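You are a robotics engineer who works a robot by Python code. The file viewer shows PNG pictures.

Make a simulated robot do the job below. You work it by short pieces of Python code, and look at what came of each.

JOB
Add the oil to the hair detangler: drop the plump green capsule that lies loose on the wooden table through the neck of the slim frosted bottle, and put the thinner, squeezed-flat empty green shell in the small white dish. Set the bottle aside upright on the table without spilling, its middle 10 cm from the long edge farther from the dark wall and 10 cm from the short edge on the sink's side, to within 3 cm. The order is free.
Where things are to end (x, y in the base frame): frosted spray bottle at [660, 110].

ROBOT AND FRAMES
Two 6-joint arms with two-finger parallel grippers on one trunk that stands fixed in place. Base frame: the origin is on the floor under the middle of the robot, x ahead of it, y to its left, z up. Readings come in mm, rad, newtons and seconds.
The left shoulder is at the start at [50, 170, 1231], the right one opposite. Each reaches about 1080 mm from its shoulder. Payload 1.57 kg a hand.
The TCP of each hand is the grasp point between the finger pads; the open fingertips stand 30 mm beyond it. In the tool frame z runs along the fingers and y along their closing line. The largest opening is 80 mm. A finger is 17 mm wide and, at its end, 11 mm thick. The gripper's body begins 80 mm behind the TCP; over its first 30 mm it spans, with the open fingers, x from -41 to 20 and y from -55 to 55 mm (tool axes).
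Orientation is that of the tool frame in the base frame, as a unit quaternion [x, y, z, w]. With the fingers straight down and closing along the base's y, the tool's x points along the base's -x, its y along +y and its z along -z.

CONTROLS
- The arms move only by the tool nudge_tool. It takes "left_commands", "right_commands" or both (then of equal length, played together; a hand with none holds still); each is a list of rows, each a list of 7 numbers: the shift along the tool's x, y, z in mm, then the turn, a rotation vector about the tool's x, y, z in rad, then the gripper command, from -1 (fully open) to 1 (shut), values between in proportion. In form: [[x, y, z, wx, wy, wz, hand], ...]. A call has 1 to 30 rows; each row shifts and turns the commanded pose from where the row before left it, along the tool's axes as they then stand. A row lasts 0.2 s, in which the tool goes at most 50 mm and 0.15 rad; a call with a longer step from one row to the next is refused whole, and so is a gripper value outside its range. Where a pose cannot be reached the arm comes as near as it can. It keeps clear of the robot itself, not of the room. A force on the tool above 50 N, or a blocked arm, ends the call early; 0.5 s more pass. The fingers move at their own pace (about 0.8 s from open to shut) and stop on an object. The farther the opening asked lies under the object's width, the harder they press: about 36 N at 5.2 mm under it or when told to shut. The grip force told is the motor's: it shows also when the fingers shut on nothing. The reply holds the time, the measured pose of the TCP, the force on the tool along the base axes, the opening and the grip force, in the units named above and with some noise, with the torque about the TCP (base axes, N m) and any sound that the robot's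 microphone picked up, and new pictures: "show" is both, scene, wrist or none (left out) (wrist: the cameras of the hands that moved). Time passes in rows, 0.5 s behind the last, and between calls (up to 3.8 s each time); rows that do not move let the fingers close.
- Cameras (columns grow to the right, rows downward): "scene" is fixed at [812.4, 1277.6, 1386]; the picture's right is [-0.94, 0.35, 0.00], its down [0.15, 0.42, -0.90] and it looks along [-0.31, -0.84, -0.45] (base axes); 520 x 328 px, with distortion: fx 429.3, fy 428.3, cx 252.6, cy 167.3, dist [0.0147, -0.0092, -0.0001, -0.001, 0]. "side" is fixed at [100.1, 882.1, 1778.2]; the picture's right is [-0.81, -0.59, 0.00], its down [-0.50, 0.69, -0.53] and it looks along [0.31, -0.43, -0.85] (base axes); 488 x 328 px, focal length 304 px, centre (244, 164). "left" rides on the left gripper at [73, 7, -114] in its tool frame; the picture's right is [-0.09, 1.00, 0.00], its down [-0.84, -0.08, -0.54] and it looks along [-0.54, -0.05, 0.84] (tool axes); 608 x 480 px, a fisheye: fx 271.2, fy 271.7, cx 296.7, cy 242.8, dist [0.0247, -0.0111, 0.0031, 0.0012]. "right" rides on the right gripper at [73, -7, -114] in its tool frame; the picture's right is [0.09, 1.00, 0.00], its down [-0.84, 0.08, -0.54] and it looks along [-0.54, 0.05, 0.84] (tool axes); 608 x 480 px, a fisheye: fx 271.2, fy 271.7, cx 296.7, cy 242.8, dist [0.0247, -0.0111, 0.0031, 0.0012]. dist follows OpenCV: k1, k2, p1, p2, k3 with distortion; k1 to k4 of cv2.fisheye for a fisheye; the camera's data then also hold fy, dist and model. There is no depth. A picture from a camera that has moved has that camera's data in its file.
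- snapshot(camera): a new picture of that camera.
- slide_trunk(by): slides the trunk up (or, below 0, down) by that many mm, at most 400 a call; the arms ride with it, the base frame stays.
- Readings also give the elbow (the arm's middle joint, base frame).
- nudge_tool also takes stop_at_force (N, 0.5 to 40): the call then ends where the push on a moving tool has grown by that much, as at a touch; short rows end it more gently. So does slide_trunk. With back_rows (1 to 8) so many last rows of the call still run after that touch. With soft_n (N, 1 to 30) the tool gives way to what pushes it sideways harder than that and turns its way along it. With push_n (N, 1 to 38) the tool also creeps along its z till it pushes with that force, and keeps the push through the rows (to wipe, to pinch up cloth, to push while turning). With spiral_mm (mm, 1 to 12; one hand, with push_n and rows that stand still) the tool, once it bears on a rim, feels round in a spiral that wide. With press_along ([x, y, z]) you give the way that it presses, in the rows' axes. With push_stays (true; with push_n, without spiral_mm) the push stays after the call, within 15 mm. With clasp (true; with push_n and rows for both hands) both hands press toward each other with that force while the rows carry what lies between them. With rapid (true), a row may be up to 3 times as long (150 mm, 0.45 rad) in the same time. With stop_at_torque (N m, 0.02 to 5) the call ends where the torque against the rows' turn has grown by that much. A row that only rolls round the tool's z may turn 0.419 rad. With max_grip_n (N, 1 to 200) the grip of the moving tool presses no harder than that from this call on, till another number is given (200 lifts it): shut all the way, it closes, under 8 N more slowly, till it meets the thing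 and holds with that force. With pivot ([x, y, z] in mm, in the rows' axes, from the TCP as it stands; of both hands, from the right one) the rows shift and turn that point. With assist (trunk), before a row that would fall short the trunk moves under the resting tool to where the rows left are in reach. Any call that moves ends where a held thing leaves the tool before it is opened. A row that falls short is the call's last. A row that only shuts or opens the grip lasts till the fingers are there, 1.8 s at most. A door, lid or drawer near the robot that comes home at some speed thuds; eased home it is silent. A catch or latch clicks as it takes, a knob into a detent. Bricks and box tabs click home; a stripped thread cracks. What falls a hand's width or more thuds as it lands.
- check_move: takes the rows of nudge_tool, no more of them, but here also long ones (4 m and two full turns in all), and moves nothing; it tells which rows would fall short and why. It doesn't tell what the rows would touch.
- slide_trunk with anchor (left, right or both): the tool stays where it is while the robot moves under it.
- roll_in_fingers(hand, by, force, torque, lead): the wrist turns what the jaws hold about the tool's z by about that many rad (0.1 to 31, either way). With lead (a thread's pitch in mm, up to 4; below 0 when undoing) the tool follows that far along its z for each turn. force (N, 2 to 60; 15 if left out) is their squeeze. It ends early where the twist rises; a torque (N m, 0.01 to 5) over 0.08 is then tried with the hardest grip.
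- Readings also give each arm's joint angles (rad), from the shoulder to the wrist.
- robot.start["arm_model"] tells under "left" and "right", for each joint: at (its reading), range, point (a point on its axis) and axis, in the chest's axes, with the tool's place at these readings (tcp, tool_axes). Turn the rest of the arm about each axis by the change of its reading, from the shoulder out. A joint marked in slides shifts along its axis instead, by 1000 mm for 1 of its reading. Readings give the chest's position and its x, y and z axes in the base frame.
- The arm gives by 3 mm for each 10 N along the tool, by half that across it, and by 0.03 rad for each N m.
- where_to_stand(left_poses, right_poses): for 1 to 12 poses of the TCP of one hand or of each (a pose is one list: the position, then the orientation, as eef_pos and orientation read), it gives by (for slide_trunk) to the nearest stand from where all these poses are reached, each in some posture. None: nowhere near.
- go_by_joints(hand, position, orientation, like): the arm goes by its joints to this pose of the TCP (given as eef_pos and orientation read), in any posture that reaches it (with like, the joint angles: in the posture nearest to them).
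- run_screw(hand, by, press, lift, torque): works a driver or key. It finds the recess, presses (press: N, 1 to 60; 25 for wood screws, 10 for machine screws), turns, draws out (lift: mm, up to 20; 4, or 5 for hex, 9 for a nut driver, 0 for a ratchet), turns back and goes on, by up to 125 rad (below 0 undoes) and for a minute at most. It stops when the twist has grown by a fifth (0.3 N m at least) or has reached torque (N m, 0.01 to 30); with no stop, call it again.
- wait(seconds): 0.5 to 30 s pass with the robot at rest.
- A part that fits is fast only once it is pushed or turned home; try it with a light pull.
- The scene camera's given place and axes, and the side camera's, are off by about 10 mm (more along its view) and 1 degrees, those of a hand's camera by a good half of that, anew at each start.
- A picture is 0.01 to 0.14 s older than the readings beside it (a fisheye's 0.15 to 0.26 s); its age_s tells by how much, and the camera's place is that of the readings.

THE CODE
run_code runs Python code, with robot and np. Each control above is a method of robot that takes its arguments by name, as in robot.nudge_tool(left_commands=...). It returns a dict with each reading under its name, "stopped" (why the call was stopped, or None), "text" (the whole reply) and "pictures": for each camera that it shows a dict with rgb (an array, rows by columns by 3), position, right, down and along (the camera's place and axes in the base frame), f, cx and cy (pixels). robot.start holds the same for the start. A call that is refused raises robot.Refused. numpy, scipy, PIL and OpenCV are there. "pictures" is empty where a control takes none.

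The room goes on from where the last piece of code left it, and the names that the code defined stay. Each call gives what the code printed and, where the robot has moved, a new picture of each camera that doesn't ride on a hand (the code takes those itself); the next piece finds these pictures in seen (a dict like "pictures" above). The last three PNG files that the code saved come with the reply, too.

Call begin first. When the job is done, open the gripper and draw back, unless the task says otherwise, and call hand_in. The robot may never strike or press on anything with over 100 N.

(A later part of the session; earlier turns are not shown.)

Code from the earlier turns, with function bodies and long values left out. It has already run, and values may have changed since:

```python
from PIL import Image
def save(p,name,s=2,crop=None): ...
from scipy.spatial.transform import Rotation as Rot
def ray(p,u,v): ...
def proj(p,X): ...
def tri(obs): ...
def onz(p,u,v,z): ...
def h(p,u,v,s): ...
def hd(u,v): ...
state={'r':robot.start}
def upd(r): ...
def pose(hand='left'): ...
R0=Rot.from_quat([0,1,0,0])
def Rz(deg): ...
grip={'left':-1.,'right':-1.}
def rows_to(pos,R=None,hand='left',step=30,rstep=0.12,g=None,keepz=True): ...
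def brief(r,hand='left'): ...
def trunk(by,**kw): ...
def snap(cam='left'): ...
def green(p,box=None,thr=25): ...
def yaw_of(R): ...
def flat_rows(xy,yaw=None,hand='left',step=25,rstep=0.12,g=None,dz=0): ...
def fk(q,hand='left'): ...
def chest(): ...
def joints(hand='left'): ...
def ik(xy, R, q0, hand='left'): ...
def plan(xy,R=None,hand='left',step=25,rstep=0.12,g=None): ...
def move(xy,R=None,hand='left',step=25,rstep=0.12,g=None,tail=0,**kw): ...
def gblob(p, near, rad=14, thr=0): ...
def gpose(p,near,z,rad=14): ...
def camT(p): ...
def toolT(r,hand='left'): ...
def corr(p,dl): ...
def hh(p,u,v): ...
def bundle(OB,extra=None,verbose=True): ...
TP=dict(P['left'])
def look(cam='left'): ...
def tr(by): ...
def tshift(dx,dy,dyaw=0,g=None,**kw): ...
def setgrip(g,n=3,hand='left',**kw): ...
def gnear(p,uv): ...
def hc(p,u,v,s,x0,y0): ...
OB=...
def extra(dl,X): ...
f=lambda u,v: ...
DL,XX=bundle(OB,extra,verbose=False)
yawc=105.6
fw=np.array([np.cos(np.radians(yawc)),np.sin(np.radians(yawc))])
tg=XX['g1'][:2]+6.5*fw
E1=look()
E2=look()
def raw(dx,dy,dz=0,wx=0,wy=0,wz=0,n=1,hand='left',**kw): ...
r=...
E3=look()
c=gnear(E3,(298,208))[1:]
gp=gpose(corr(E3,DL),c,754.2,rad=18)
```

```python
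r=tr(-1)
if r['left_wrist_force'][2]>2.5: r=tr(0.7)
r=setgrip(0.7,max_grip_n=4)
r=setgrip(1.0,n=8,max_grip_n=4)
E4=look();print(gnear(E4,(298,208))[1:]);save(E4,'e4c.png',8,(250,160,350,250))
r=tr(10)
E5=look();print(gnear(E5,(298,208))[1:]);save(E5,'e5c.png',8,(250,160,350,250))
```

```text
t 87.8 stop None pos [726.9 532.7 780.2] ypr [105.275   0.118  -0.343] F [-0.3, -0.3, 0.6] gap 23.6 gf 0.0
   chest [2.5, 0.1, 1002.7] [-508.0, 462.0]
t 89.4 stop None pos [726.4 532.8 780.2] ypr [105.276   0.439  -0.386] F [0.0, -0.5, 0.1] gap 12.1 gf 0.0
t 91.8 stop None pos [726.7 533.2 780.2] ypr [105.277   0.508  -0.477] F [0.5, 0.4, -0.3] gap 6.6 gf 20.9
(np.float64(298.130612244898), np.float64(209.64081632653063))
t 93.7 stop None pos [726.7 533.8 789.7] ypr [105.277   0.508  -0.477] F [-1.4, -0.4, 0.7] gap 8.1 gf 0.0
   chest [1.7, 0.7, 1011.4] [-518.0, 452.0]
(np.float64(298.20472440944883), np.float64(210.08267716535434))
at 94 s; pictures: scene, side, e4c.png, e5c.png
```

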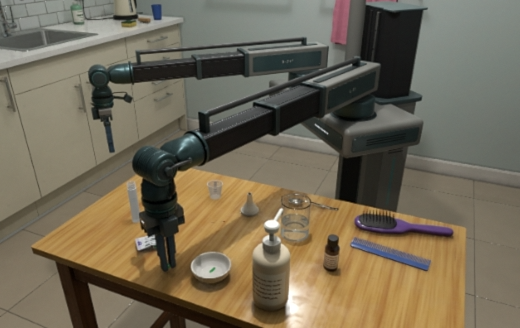

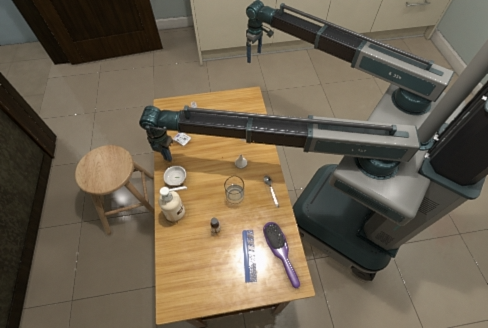

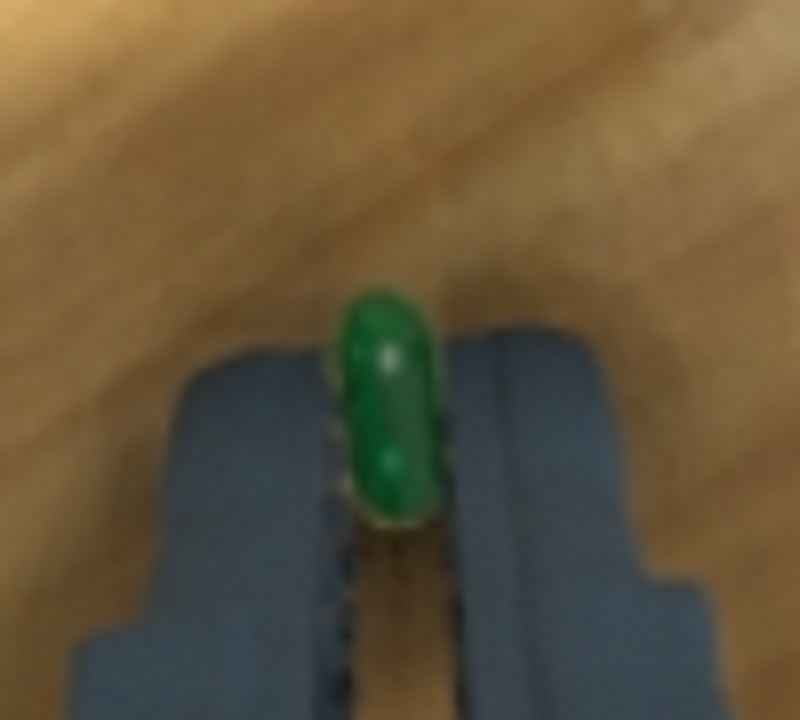

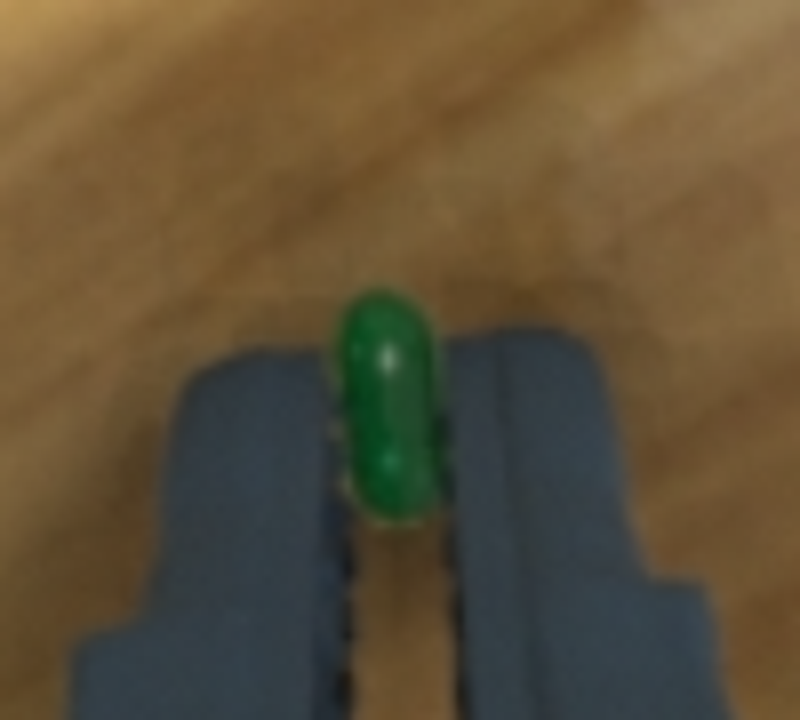

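```python
print(state['r']['text'])
for i in range(3):
    r=upd(robot.wait(seconds=0.5));print(r['left_finger_gap'],r['left_grip_force'])
E6=look();print(gnear(E6,(298,208))[1:]);save(E6,'e6c.png',8,(250,160,350,250))
```

```text
time_s: 94.2
left_eef_pos: [726.7, 533.8, 789.7]
left_orientation: [0.795, -0.607, -0.001, 0.006]
left_wrist_force: [-1.3, 0.1, 0.0]
left_mean force: [-0.01, 0.23, 0.15]
left_torque: [0.01, -0.01, 0.0]
left_finger_gap: 6.3
left_grip_force: 21.5
left_joint angles: [0.494, 0.0, 0.168, 0.201, 0.003, -1.581, 1.344]
left_elbow: [639.6, 487.5, 1013.2]
right_eef_pos: [792.1, -168.7, 790.3]
right_orientation: [0.0, 1.0, 0.0, -0.001]
right_wrist_force: [0.1, -0.3, 0.1]
right_mean force: [-0.13, 0.06, 0.2]
right_torque: [0.0, 0.01, 0.02]
right_finger_gap: 80.1
right_grip_force: 0.0
right_joint angles: [-0.002, 0.0, 0.148, 0.192, 0.0, -1.571, 0.002]
right_elbow: [693.5, -170.7, 1013.3]
trunk travel left (down, up): [-518.0, 452.0]
chest position: [1.7, 0.7, 1011.4]
chest axes: [[1.0, 0.0, -0.0017], [0.0, 1.0, -0.0006], [0.0017, 0.0006, 1.0]]
stops so far: 1, the hardest at 78 N
6.3 21.2
6.3 21.4
6.3 21.6
(np.float64(298.2568093385214), np.float64(210.17898832684824))
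at 96 s; pictures: scene, side, e6c.png
```

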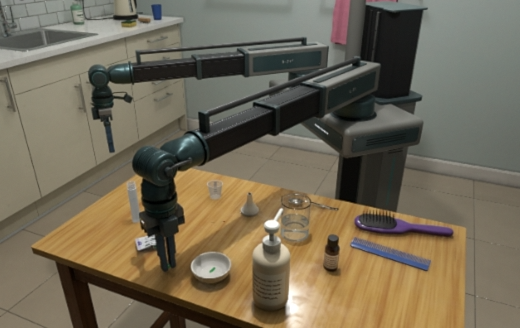

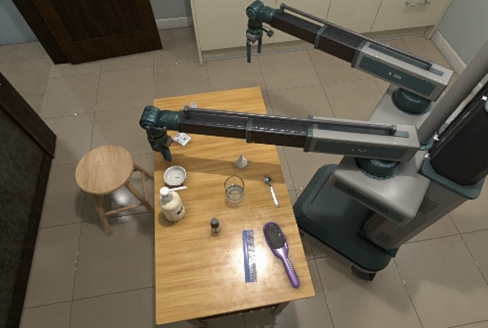

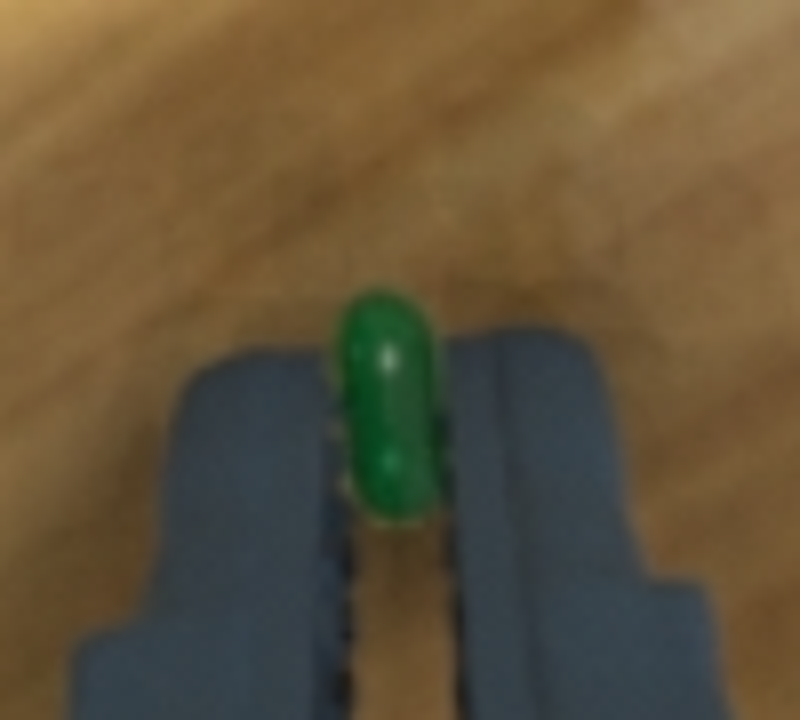

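```python
r=tr(-8.5)
r=tr(-1)
r=setgrip(1.0,n=5,max_grip_n=6)
for i in range(6):
    r=upd(robot.wait(seconds=0.5));print(r['left_finger_gap'],r['left_grip_force'],r['left_mean force'])
E7=look();print(gnear(E7,(298,208))[1:]);save(E7,'e7c.png',8,(250,160,350,250))
```

```text
t 97.6 stop None pos [726.9 533.  782.6] ypr [105.277   0.508  -0.477] F [-0.3, 0.2, -0.2] gap 6.3 gf 21.3
   chest [1.7, 0.8, 1003.3] [-509.0, 461.0]
t 98.6 stop None pos [725.7 533.2 783.3] ypr [105.277   0.508  -0.477] F [-0.2, -0.4, -0.1] gap 6.3 gf 21.4
   chest [1.7, 0.8, 1003.3] [-508.0, 462.0]
t 99.7 stop None pos [725.7 533.2 783.3] ypr [105.277   0.508  -0.477] F [0.5, 0.7, -0.3] gap 6.3 gf 21.0
6.3 21.3 [0.14, -0.16, -0.13]
6.3 21.7 [-0.07, 0.4, 0.09]
6.3 21.3 [-0.17, 0.28, 0.11]
6.3 20.9 [0.05, 0.04, -0.12]
6.3 21.3 [0.22, -0.09, -0.04]
6.3 21.5 [0.0, 0.44, 0.0]
(np.float64(297.86160714285717), np.float64(209.45982142857142))
at 103 s; pictures: scene, side, e7c.png
```

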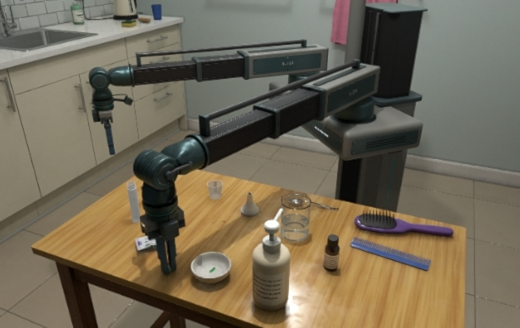

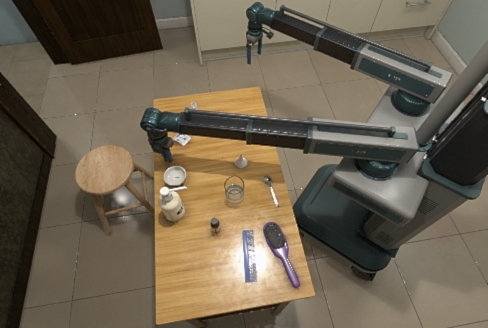

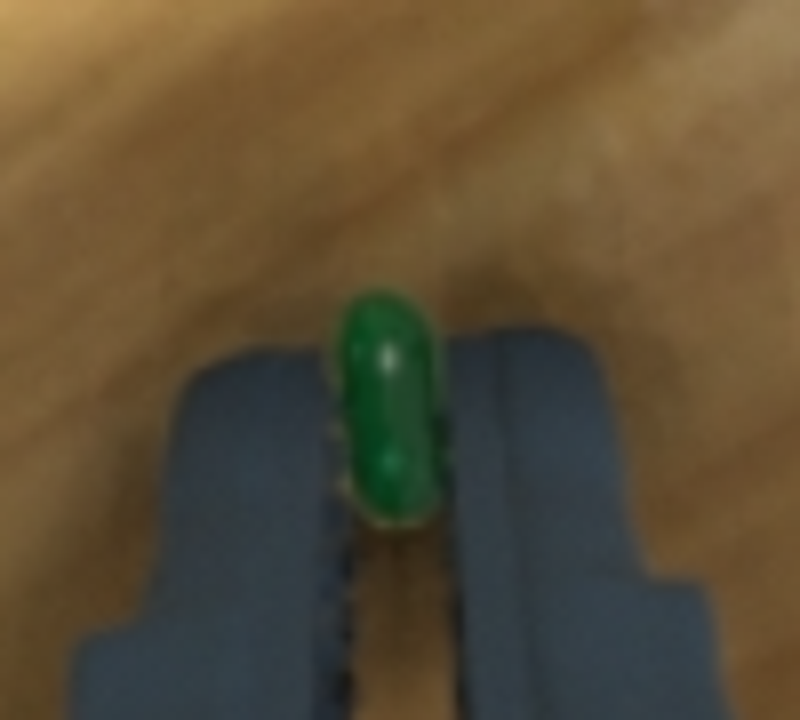

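```python
def intool(p,c,zt=26.5):
    o,d=ray(corr(TP,DL),*c);return o+d*(zt-o[2])/d[2]
print(intool(E7,gnear(E7,(298,208))[1:]))
r=setgrip(0.6,n=4,max_grip_n=6)
r=raw(-1,0)
p=look();print(intool(p,gnear(p,(298,208))[1:]))
r=setgrip(1.0,n=10,max_grip_n=6)
for i in range(4):
    r=upd(robot.wait(seconds=0.5));print(r['left_finger_gap'],r['left_grip_force'],r['left_mean force'])
E8=look();print(intool(E8,gnear(E8,(298,208))[1:]));save(E8,'e8c.png',8,(250,160,350,250))
```

```text
[ 5.833 -0.182 26.5  ]
t 104.4 stop None pos [726.8 534.  780.5] ypr [105.368   0.599  -0.408] F [-0.3, 0.2, -0.1] gap 15.5 gf 0.1
t 105.1 stop None pos [725.6 532.8 780.8] ypr [105.368   0.599  -0.408] F [-0.2, -0.5, 0.1] gap 15.5 gf 0.0
[ 6.753 -0.728 26.5  ]
t 108.6 stop None pos [725.9 533.1 780.8] ypr [105.276   0.369  -0.295] F [-0.2, 0.3, 0.8] gap 6.3 gf 24.9
6.3 25.3 [-0.45, -0.27, 0.59]
6.3 25.1 [0.2, 0.0, 0.5]
6.3 25.5 [-0.23, 0.25, 0.31]
6.3 25.0 [-0.06, -0.24, 0.26]
[ 7.315 -0.065 26.5  ]
at 111 s; pictures: scene, side, e8c.png
```

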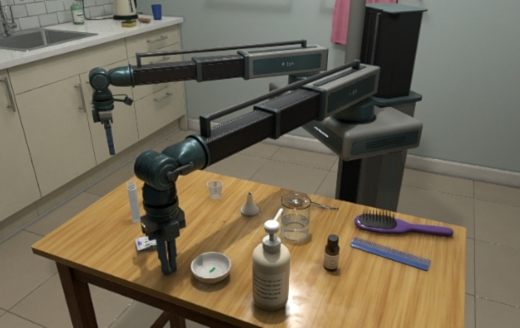

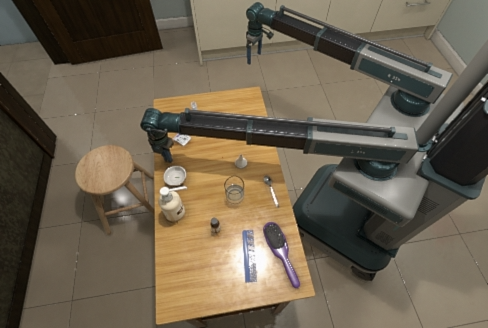

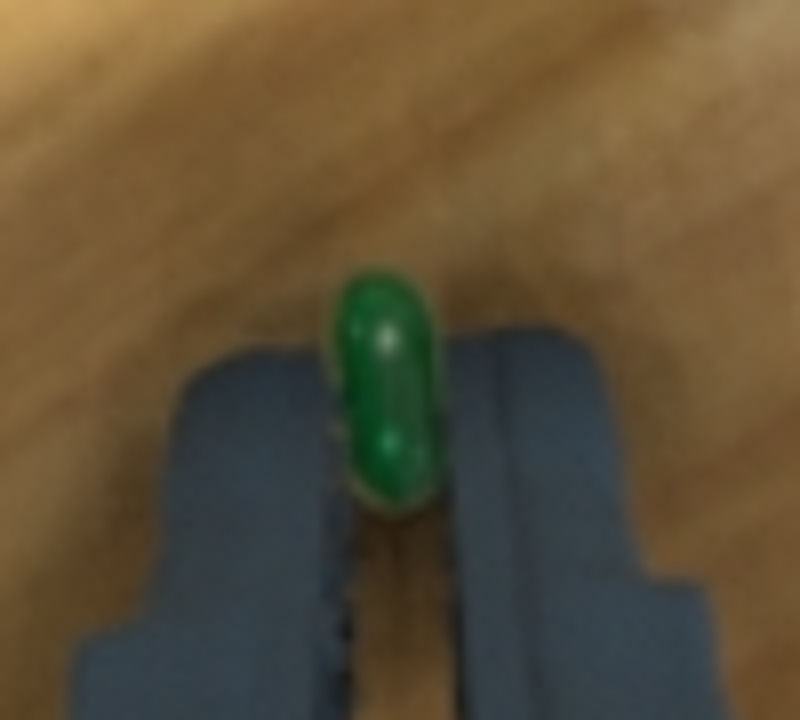

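```python
r=setgrip(0.7,n=4,max_grip_n=200)
r=raw(0.6,0)
r=setgrip(0.85,n=6)
for i in range(3):
    r=upd(robot.wait(seconds=0.5));print(r['left_finger_gap'],r['left_grip_force'],r['left_mean force'])
E9=look();print(intool(E9,gnear(E9,(298,208))[1:]));save(E9,'e9c.png',8,(250,160,350,250))
```

```text
t 112.3 stop None pos [725.4 532.9 780.8] ypr [105.276   0.369  -0.295] F [-1.2, 0.0, -0.1] gap 11.7 gf 0.0
t 113.0 stop None pos [725.8 532.4 780.8] ypr [105.276   0.369  -0.295] F [-0.5, 0.5, 0.5] gap 11.7 gf 0.0
t 114.8 stop None pos [725.9 532.6 780.8] ypr [105.368   0.508  -0.478] F [0.4, 0.1, -0.3] gap 7.0 gf 9.7
7.0 9.4 [-0.12, -0.18, -0.21]
7.0 9.1 [0.04, -0.04, -0.22]
7.0 9.5 [0.19, -0.35, 0.02]
[ 6.491 -0.138 26.5  ]
at 117 s; pictures: scene, side, e9c.png
```

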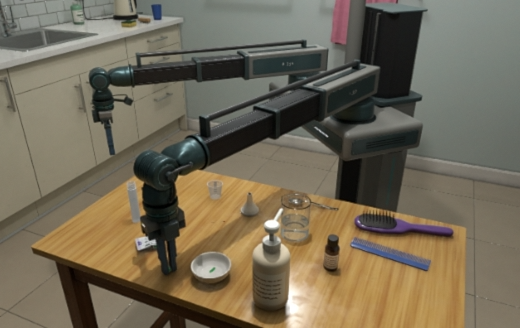

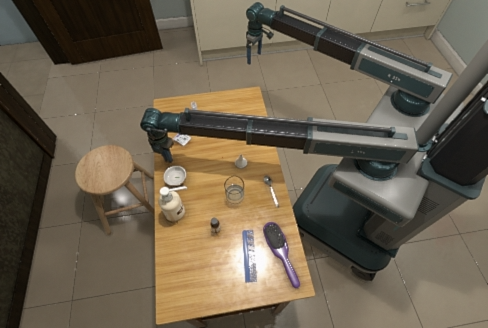

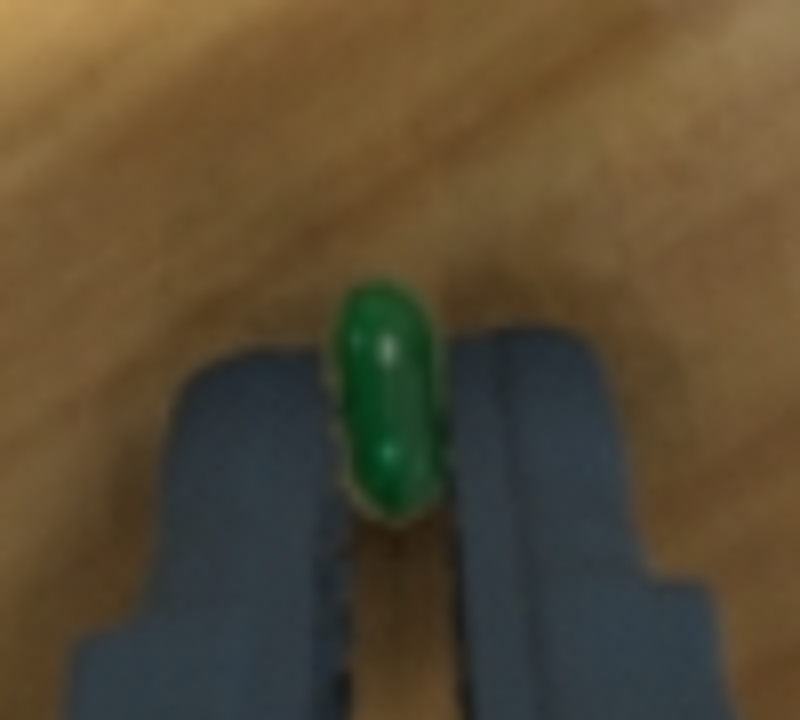

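```python
r=tr(10)
p=look();k=intool(p,gnear(p,(298,208))[1:]);print(k)
assert abs(k[0]-6.5)<1
r=tr(90)
r=move([665,420],Rz(22),step=20,rstep=0.1)
F1=look();print(intool(F1,gnear(F1,(298,208))[1:]),joints());save(F1,'f1.png',2)
def Rt(yaw,al): return Rot.from_euler('z',yaw,degrees=True)*Rot.from_euler('y',-al,degrees=True)*R0
print(Rt(0,72).as_matrix())
rows,q,T=plan([680,426],Rt(22,72),rstep=0.06);print(len(rows),q,T[:3,3]);print(robot.check_move(left_commands=rows)['text'])
```

```text
t 118.2 stop None pos [726.5 533.4 790.5] ypr [105.368   0.508  -0.478] F [0.1, 0.8, 0.6] gap 7.0 gf 9.8
   chest [2.4, 0.2, 1011.7] [-518.0, 452.0]
[ 6.217 -0.077 26.5  ]
t 120.8 stop None pos [726.  532.6 880.8] ypr [105.368   0.508  -0.478] F [0.9, -0.2, 0.5] gap 7.0 gf 9.2
   chest [2.0, 0.5, 1101.8] [-608.0, 362.0]
t 124.4 stop None pos [664.3 421.3 881.6] ypr [22.013  0.156  0.203] F [0.3, -0.5, -0.3] gap 7.0 gf 9.4
[ 5.856 -0.094 26.5  ] [ 0.387  0.     0.115  0.147 -0.003 -1.569 -0.003]
[[-0.309  0.     0.951]
 [ 0.     1.     0.   ]
 [-0.951  0.    -0.309]]
21 [ 0.386  0.     0.035  0.035  0.006 -0.314 -0.006] [ 678.79   425.454 1034.405]
every row is in reach
at 125 s; pictures: scene, side, f1.png
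```

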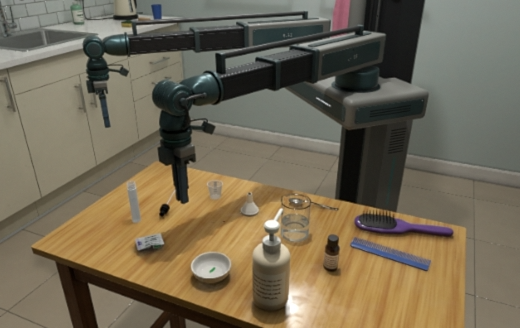

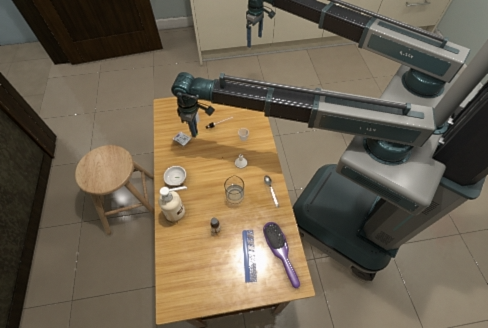

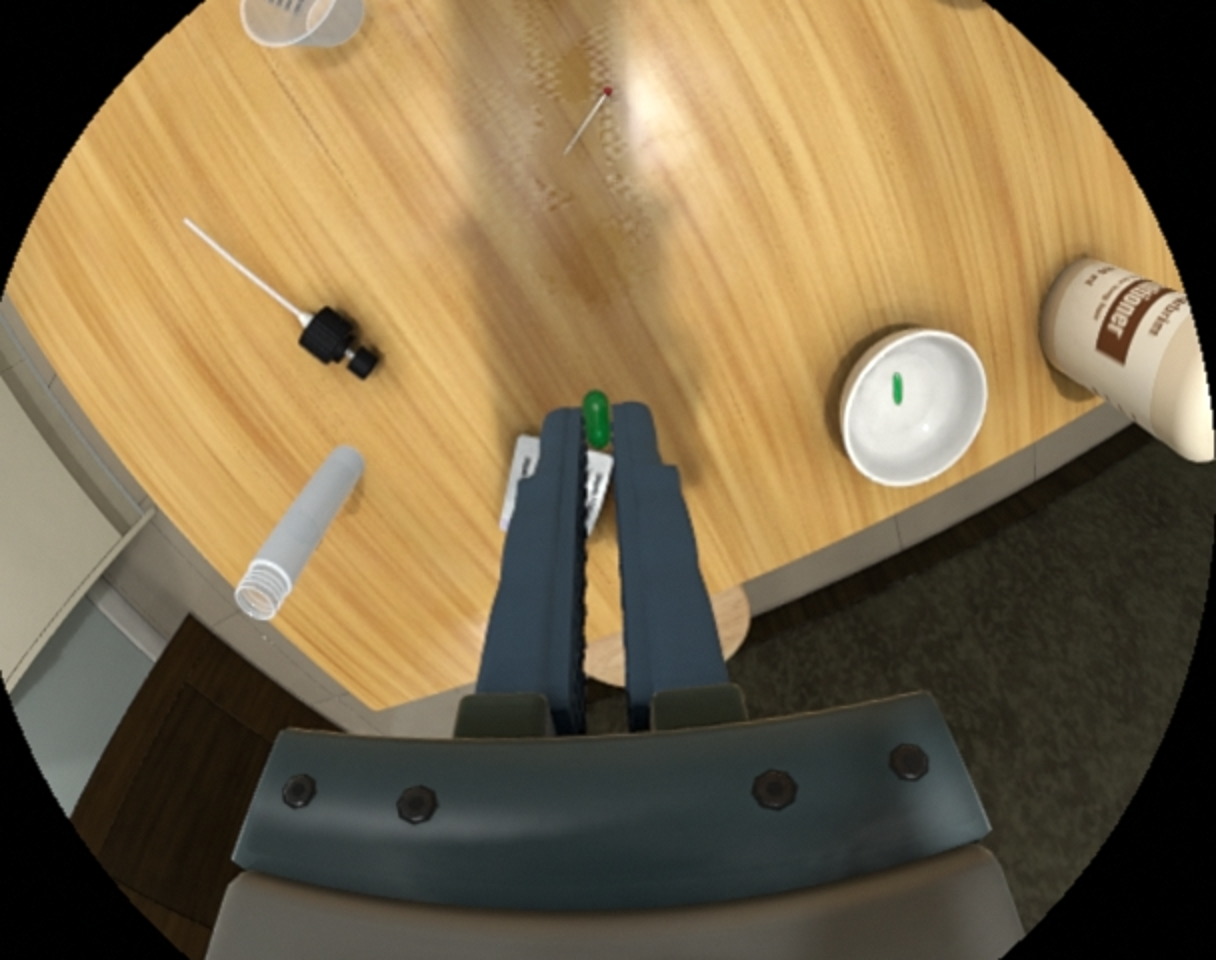

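```python
save(F1,'f1c.png',8,(250,160,350,250))
r=move([680,426],Rt(22,72),rstep=0.06)
F2=look();print(intool(F2,gnear(F2,(298,208))[1:]),joints());save(F2,'f2.png',2);save(F2,'f2c.png',8,(250,160,350,250))
```

```text
t 129.5 stop None pos [ 682.5  424.8 1033.1] ypr [ 52.563 -61.615  49.137] F [0.6, 0.6, -1.1] gap 7.0 gf 9.6
[ 6.407  0.176 26.5  ] [ 0.38   0.     0.021  0.051 -0.019 -0.314  0.019]
at 130 s; pictures: scene, side, f1c.png, f2.png, f2c.png
```

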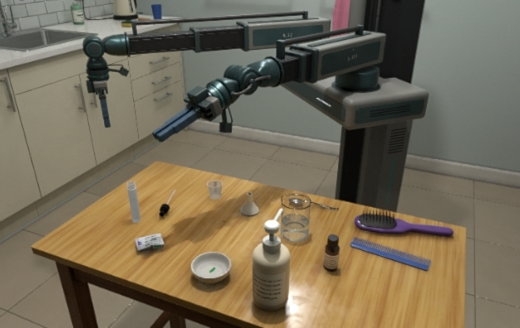

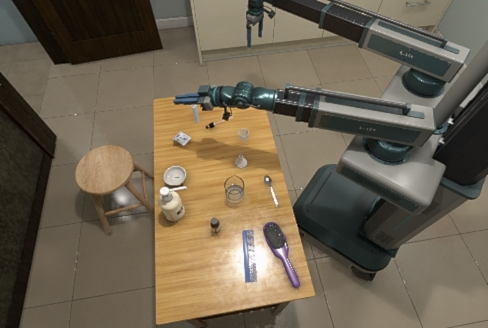

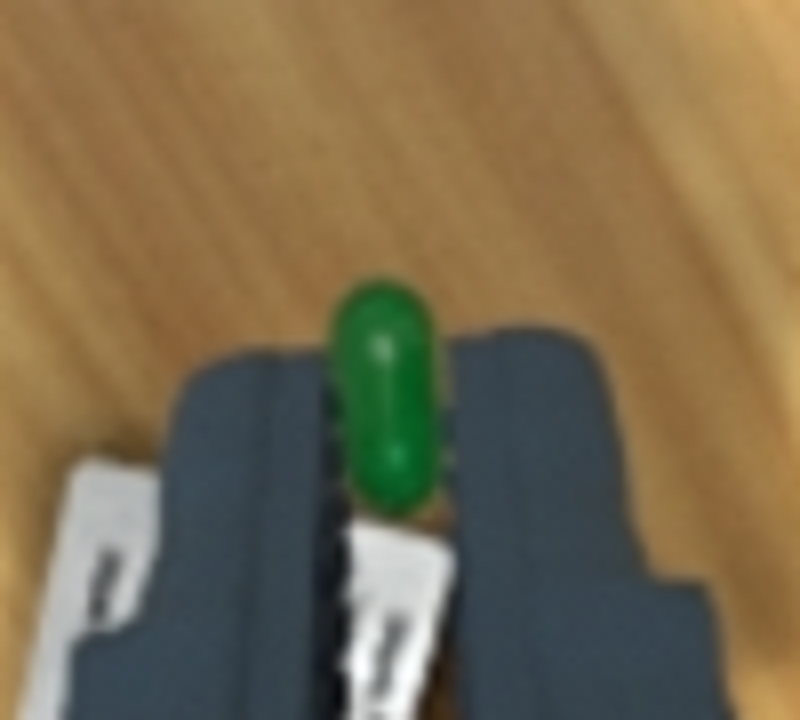

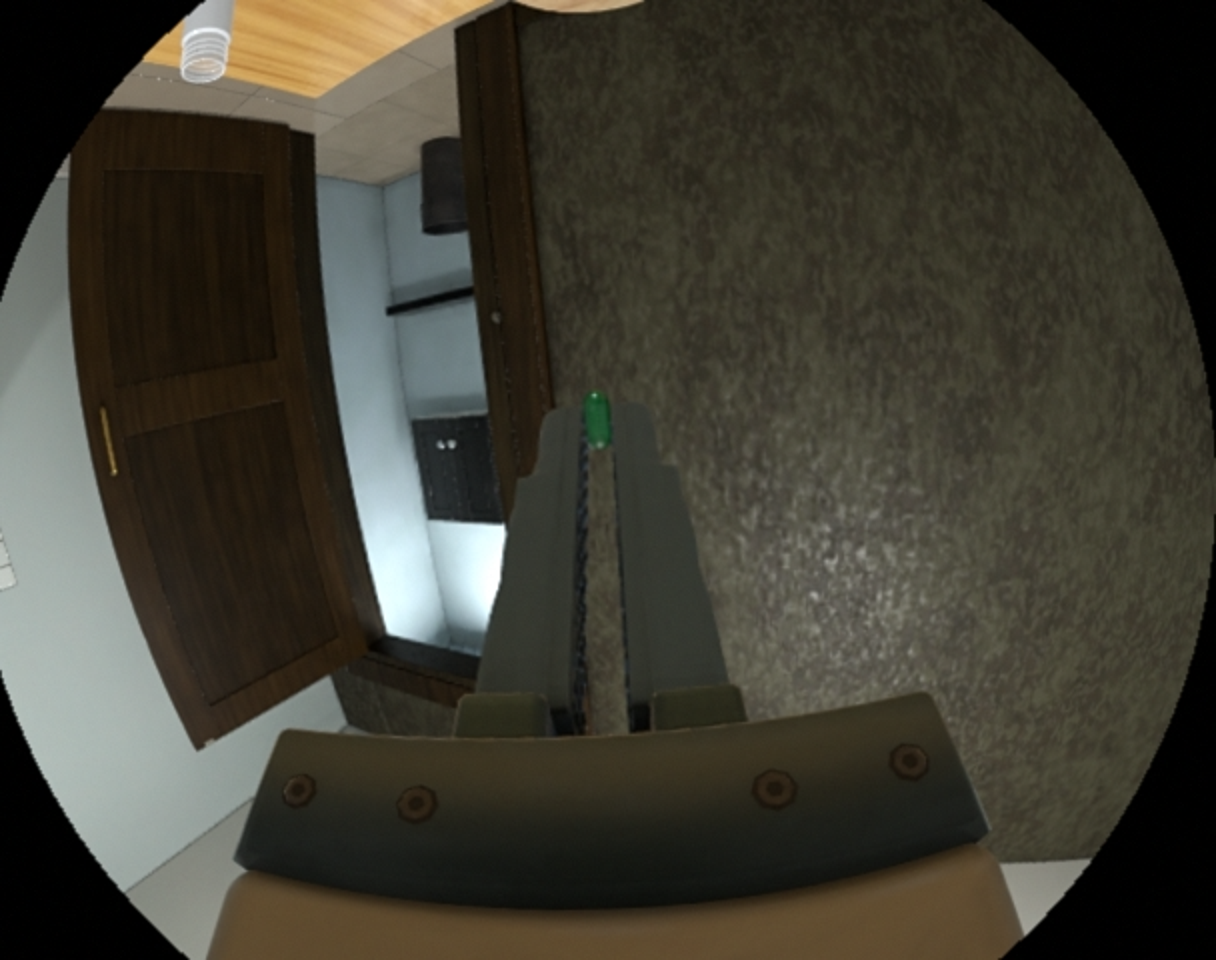

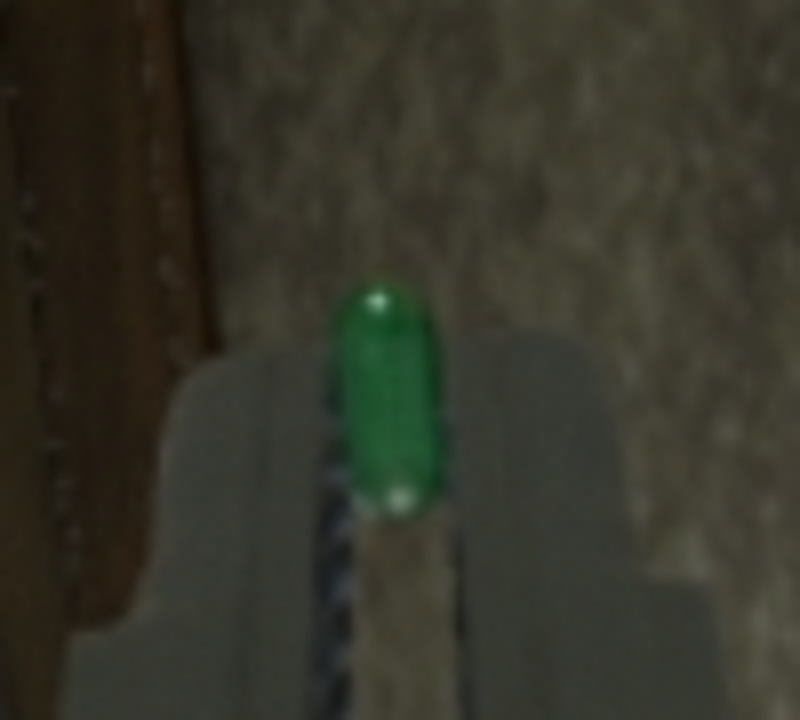

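```python
CAP=np.array([6.3,0,26.6])
def caploc():
    p,R=pose();return p+R.apply(CAP)
def gocap(xy,yaw,al=72,**kw):
    R=Rt(yaw,al);t=np.array(xy[:2])-R.apply(CAP)[:2]
    r=move(t,R,**kw);return r
def yawfor(xy): return np.degrees(np.arctan2(xy[1]-170,xy[0]-49))
M=XX['mouth'].copy()
q=M[:2]+np.array([-12,60]);r=gocap(q,yawfor(q),step=15)
r=tr(-105)
G1=look();print(caploc())
q=M[:2]+np.array([12,-60]);r=gocap(q,yawfor(q),step=15)
G2=look();print(caploc())
q=M[:2];r=gocap(q,yawfor(q),step=15)
G3=look();print(caploc(),joints())
def cropat(p,X,name,s=10,w=40,hgt=40):
    u,v=proj(corr(p,DL),X);x0,y0=int(u-w),int(v-hgt);save(p,name,s,(x0,y0,x0+2*w,y0+2*hgt));print(name,'origin',x0,y0,'pred',((u-x0+.5)*s-.5),((v-y0+.5)*s-.5));return x0,y0
o1=cropat(G1,M,'g1.png');o2=cropat(G2,M,'g2.png');o3=cropat(G3,M,'g3.png')
```

```text
t 131.6 stop None pos [ 728.9  362.3 1034. ] ypr [ 41.866 -66.333  39.465] F [-0.4, 0.0, 0.7] gap 7.0 gf 9.3
t 133.9 stop None pos [730.2 363.1 929.2] ypr [ 41.866 -66.333  39.465] F [-0.7, -0.7, 0.7] gap 7.0 gf 8.9
   chest [1.1, -0.1, 998.2] [-503.0, 467.0]
[752.68  369.372 914.967]
t 136.5 stop None pos [754.8 246.7 928.8] ypr [ 19.279 -71.006  18.212] F [0.7, -0.5, 0.9] gap 7.0 gf 9.9
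[778.048 249.161 914.75 ]
t 138.2 stop None pos [742.2 303.1 930.3] ypr [ 32.545 -68.744  30.814] F [-1.0, 0.3, 0.0] gap 7.0 gf 9.5
[765.073 307.215 916.127] [ 0.188  0.     0.033  0.061 -0.019 -0.316  0.021]
g1.png origin 143 92 pred 407.0842594745623 413.9941833486453
g2.png origin 359 66 pred 406.8923249242847 405.4760852925757
g3.png origin 248 74 pred 414.1349740159229 413.3783363694097
at 139 s; pictures: scene, side, g1.png, g2.png, g3.png
```

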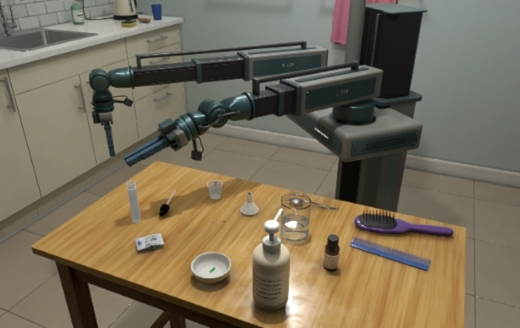

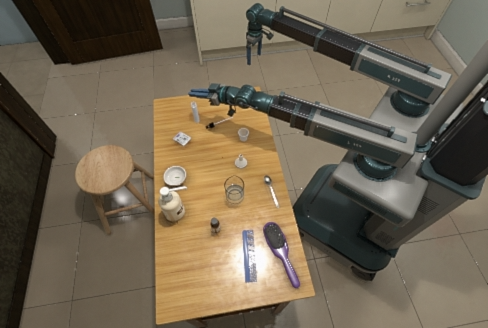

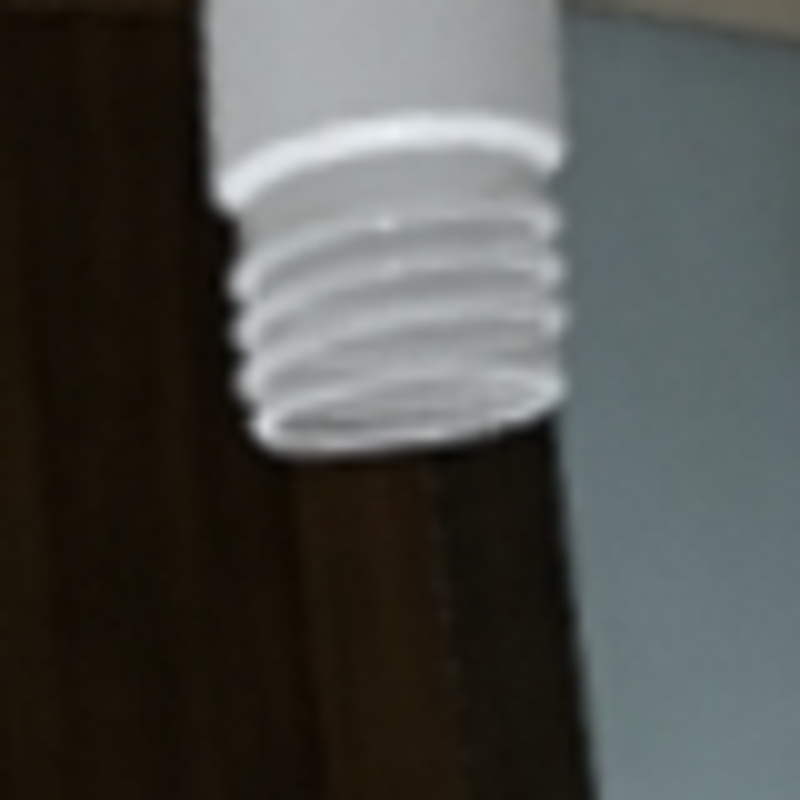

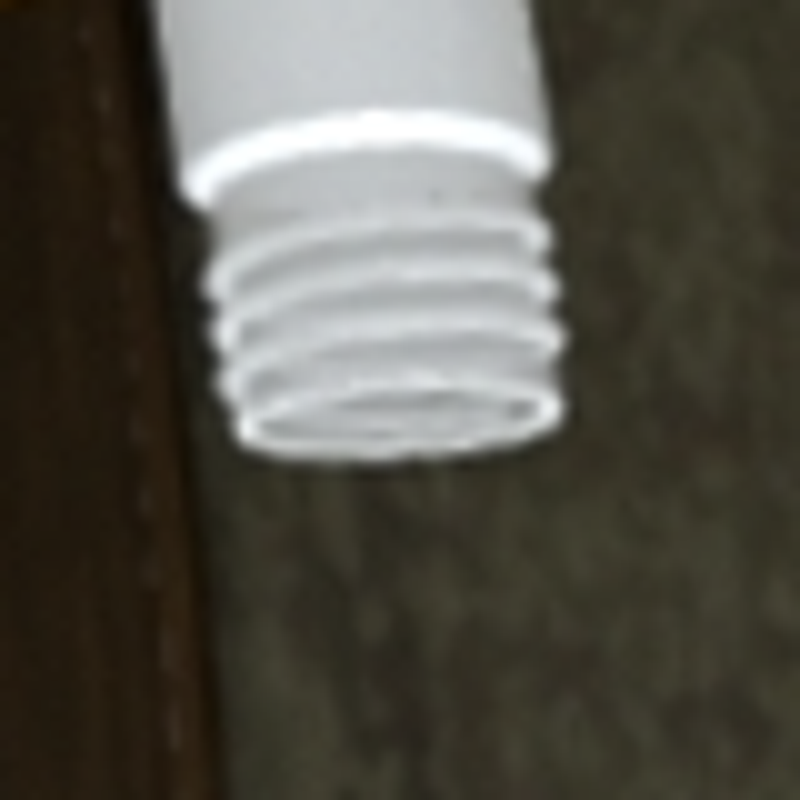

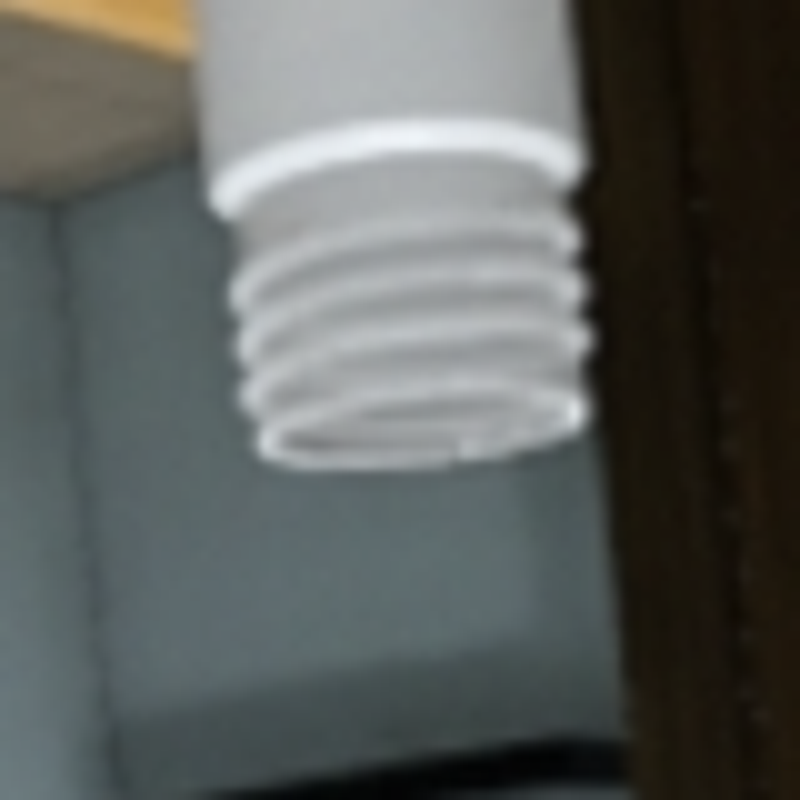

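```python
ob=[hc(corr(G1,DL),407,413,10,*o1),hc(corr(G2,DL),397,419,10,*o2),hc(corr(G3,DL),420,426,10,*o3)]
print(tri(ob),M)
r=tr(-38)
G4=look();print(caploc())
save(G4,'g4c.png',8,(250,140,350,240))
u,v=proj(corr(G4,DL),M);print((u-250+.5)*8,(v-140+.5)*8)
Sc=snap('scene');save(Sc,'s4c.png',12,(100,150,170,215))
```

```text
(array([766.586, 308.59 , 860.112]), [0.6, 0.3, 0.4]) [765.441 308.524 859.861]
t 140.3 stop None pos [743.9 304.  890.2] ypr [ 32.545 -68.744  30.814] F [-0.7, -0.3, -0.2] gap 7.0 gf 10.1
   chest [1.9, 0.2, 960.2] [-465.0, 505.0]
[766.765 308.565 875.931]
377.0957789426325 332.6075760205131
at 141 s; pictures: scene, side, g4c.png, s4c.png
```

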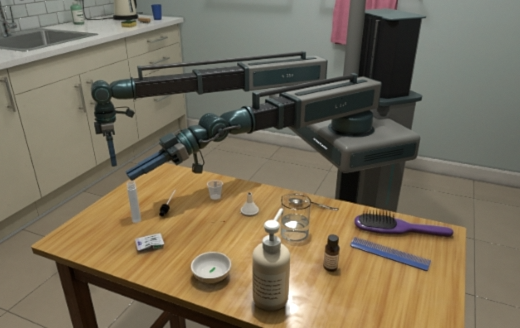

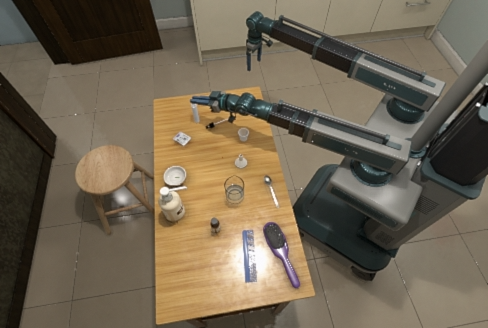

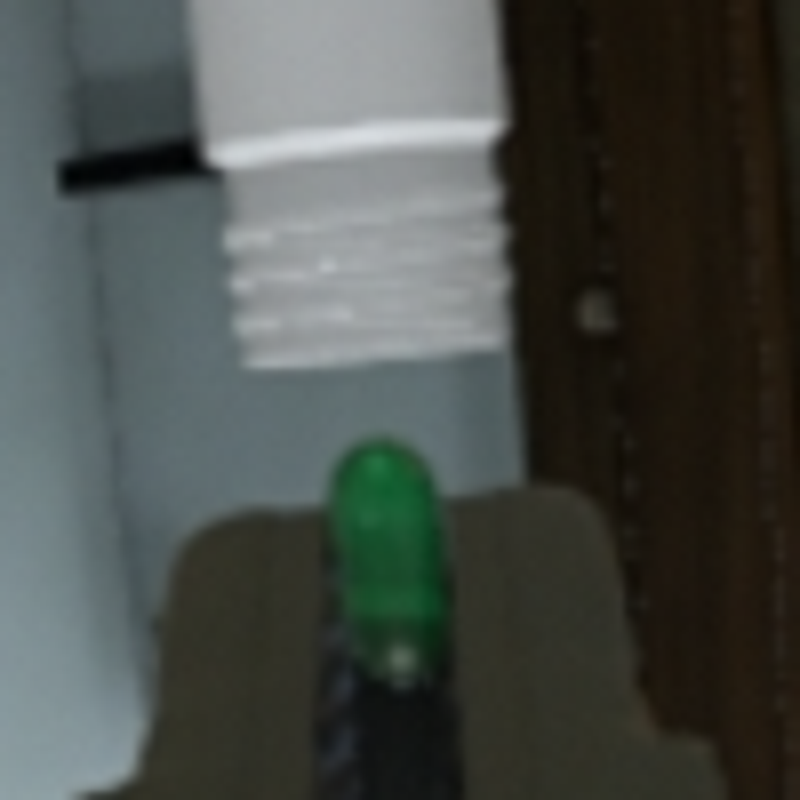

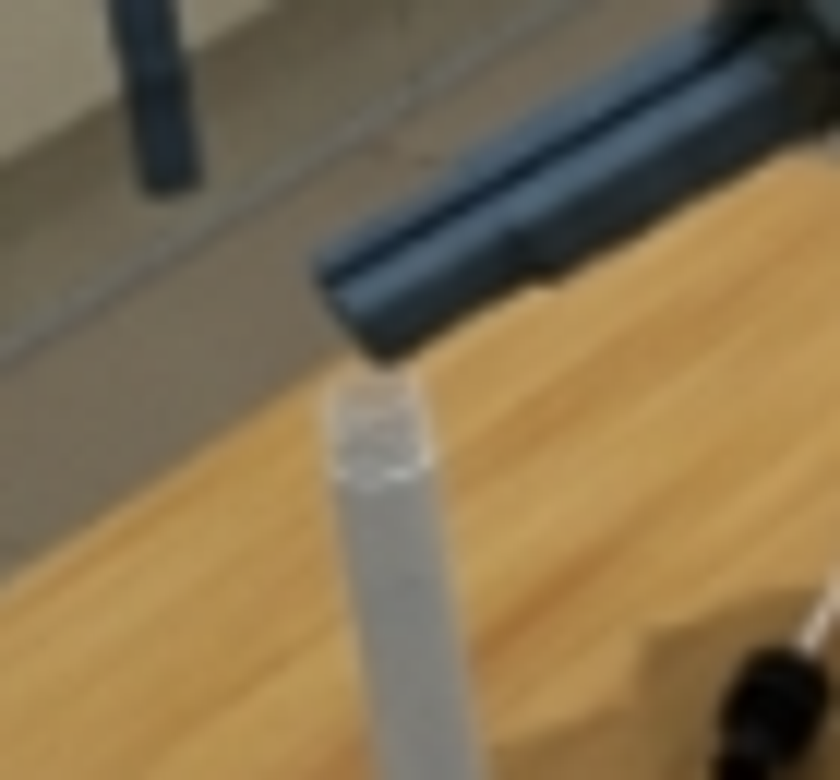

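```python
p,R=pose();Mm=np.array([766,308.5,860.1])
def sc(X): return np.round((proj(Sc,X)-[100,150]+.5)*12-.5)
print('mouth',sc(Mm),'neck shoulder',sc(Mm-[0,0,16]),'body',sc(Mm-[0,0,70]))
for x in ([8.5,14.5,30],[-8.5,14.5,30],[-8.5,3.5,30],[-8.5,-14.5,30],[8.5,3.5,30]): print(x,sc(p+R.apply(x)))
ims=np.mean([snap('scene')['rgb'].astype(float) for i in range(8)],0)
im=Image.fromarray(ims.astype(np.uint8)).crop((115,160,155,200)).resize((800,800),Image.LANCZOS);im.save('s4d.png')
def sc2(X): return np.round((proj(Sc,X)-[115,160]+.5)*20-.5)
print('mouth',sc2(Mm),'neck shoulder',sc2(Mm-[0,0,16]))
for x in ([8.5,14.5,30],[-8.5,14.5,30],[-8.5,3.5,30],[-8.5,-14.5,30],[8.5,3.5,30]): print(x,sc2(p+R.apply(x)))
```

```text
mouth [417. 495.] neck shoulder [426. 562.] body [457. 782.]
[8.5, 14.5, 30] [416. 475.]
[-8.5, 14.5, 30] [380. 412.]
[-8.5, 3.5, 30] [363. 390.]
[-8.5, -14.5, 30] [336. 354.]
[8.5, 3.5, 30] [399. 453.]
mouth [395. 626.] neck shoulder [411. 738.]
[8.5, 14.5, 30] [393. 592.]
[-8.5, 14.5, 30] [333. 487.]
[-8.5, 3.5, 30] [305. 450.]
[-8.5, -14.5, 30] [260. 390.]
[8.5, 3.5, 30] [365. 555.]
at 141 s; pictures: s4d.png
```

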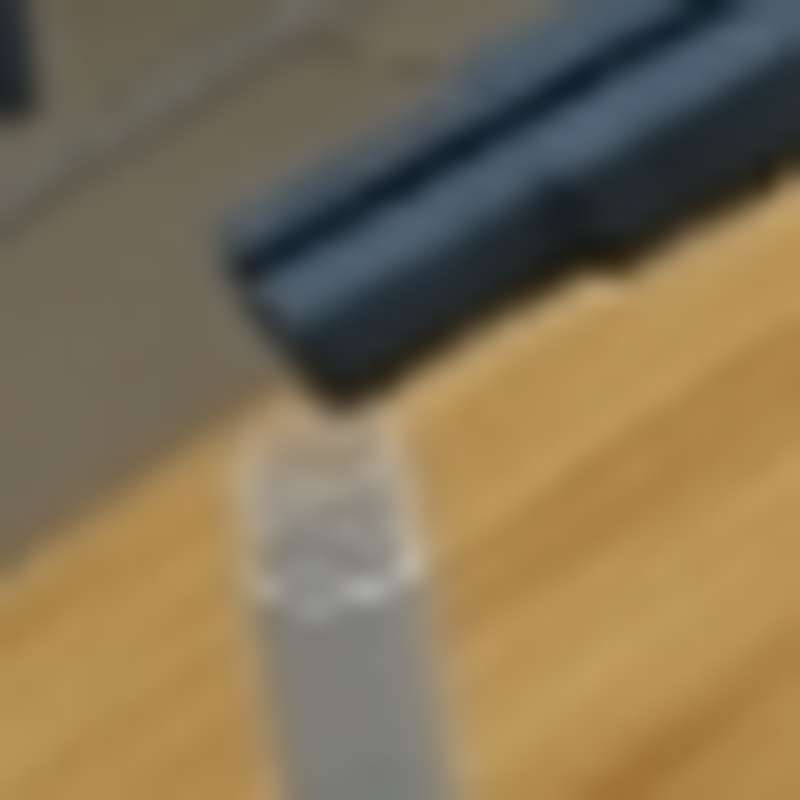

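```python
r=tr(-4)
r=tr(-3.5)
G5=look();print(caploc())
save(G5,'g5c.png',10,(260,160,340,240))
```

```text
t 142.1 stop None pos [742.6 304.6 886.4] ypr [ 32.545 -68.744  30.814] F [-0.6, 0.3, 0.2] gap 7.0 gf 9.7
   chest [0.5, 0.6, 955.2] [-461.0, 509.0]
t 143.3 stop None pos [741.7 304.5 882.4] ypr [ 32.17  -68.827  30.439] F [-0.2, 0.0, -0.5] gap 7.0 gf 9.5
   chest [0.9, 0.1, 952.9] [-458.0, 512.0]
[764.578 308.895 868.13 ]
at 144 s; pictures: scene, side, g5c.png
```

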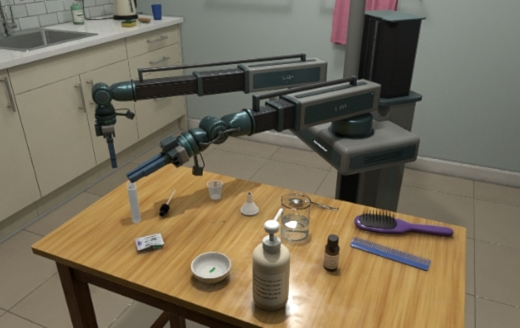

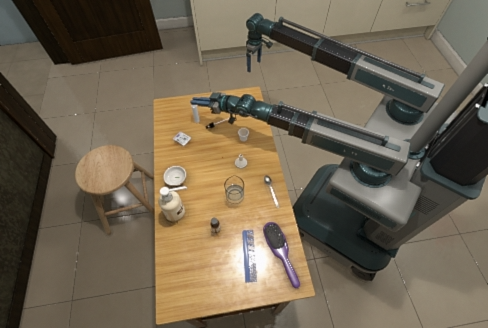

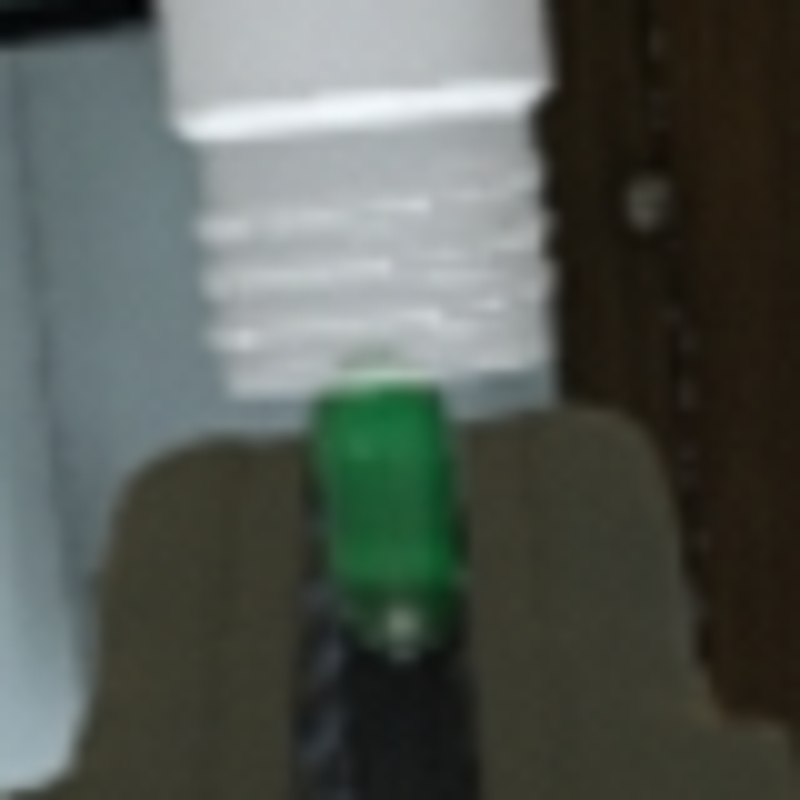

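```python
r=raw(-0.309,0,0.951)
r=tr(-1)
G6=look();print(caploc());save(G6,'g6c.png',10,(260,160,340,240))
r=setgrip(0.7,n=5);print(r['text'][-300:])
G7=look();save(G7,'g7.png',2);print(green(G7,thr=10))
```

```text
t 144.5 stop None pos [742.6 304.5 882.5] ypr [ 32.17  -68.827  30.439] F [0.6, 0.7, 0.1] gap 7.0 gf 9.8
t 145.5 stop None pos [743.6 304.7 881.8] ypr [ 32.545 -68.744  30.814] F [0.5, 0.1, -0.8] gap 7.0 gf 9.6
   chest [1.2, -0.8, 950.4] [-457.0, 513.0]
[766.465 309.165 867.531]
t 147.8 stop None pos [744.  304.8 881.5] ypr [ 32.545 -68.744  30.814] F [-0.7, -0.8, -1.2] gap 12.1 gf 0.1
0.0]
right_elbow: [692.5, -169.0, 950.7]
left joints allow a turn about the tool's z of: [2.967, -2.967]
trunk travel left (down, up): [-457.0, 513.0]
chest position: [1.2, -0.8, 950.4]
chest axes: [[1.0, 0.0, -0.0014], [0.0, 1.0, -0.0002], [0.0014, 0.0002, 1.0]]
stops so far: 1, the hardest at 78 N
[(array([447.089,  14.625]), array([440,  10,  16,  11,  56], dtype=int32)), (array([425.886,  30.4  ]), array([421,  27,  11,   9,  35], dtype=int32))]
at 148 s; pictures: scene, side, g6c.png, g7.png
```

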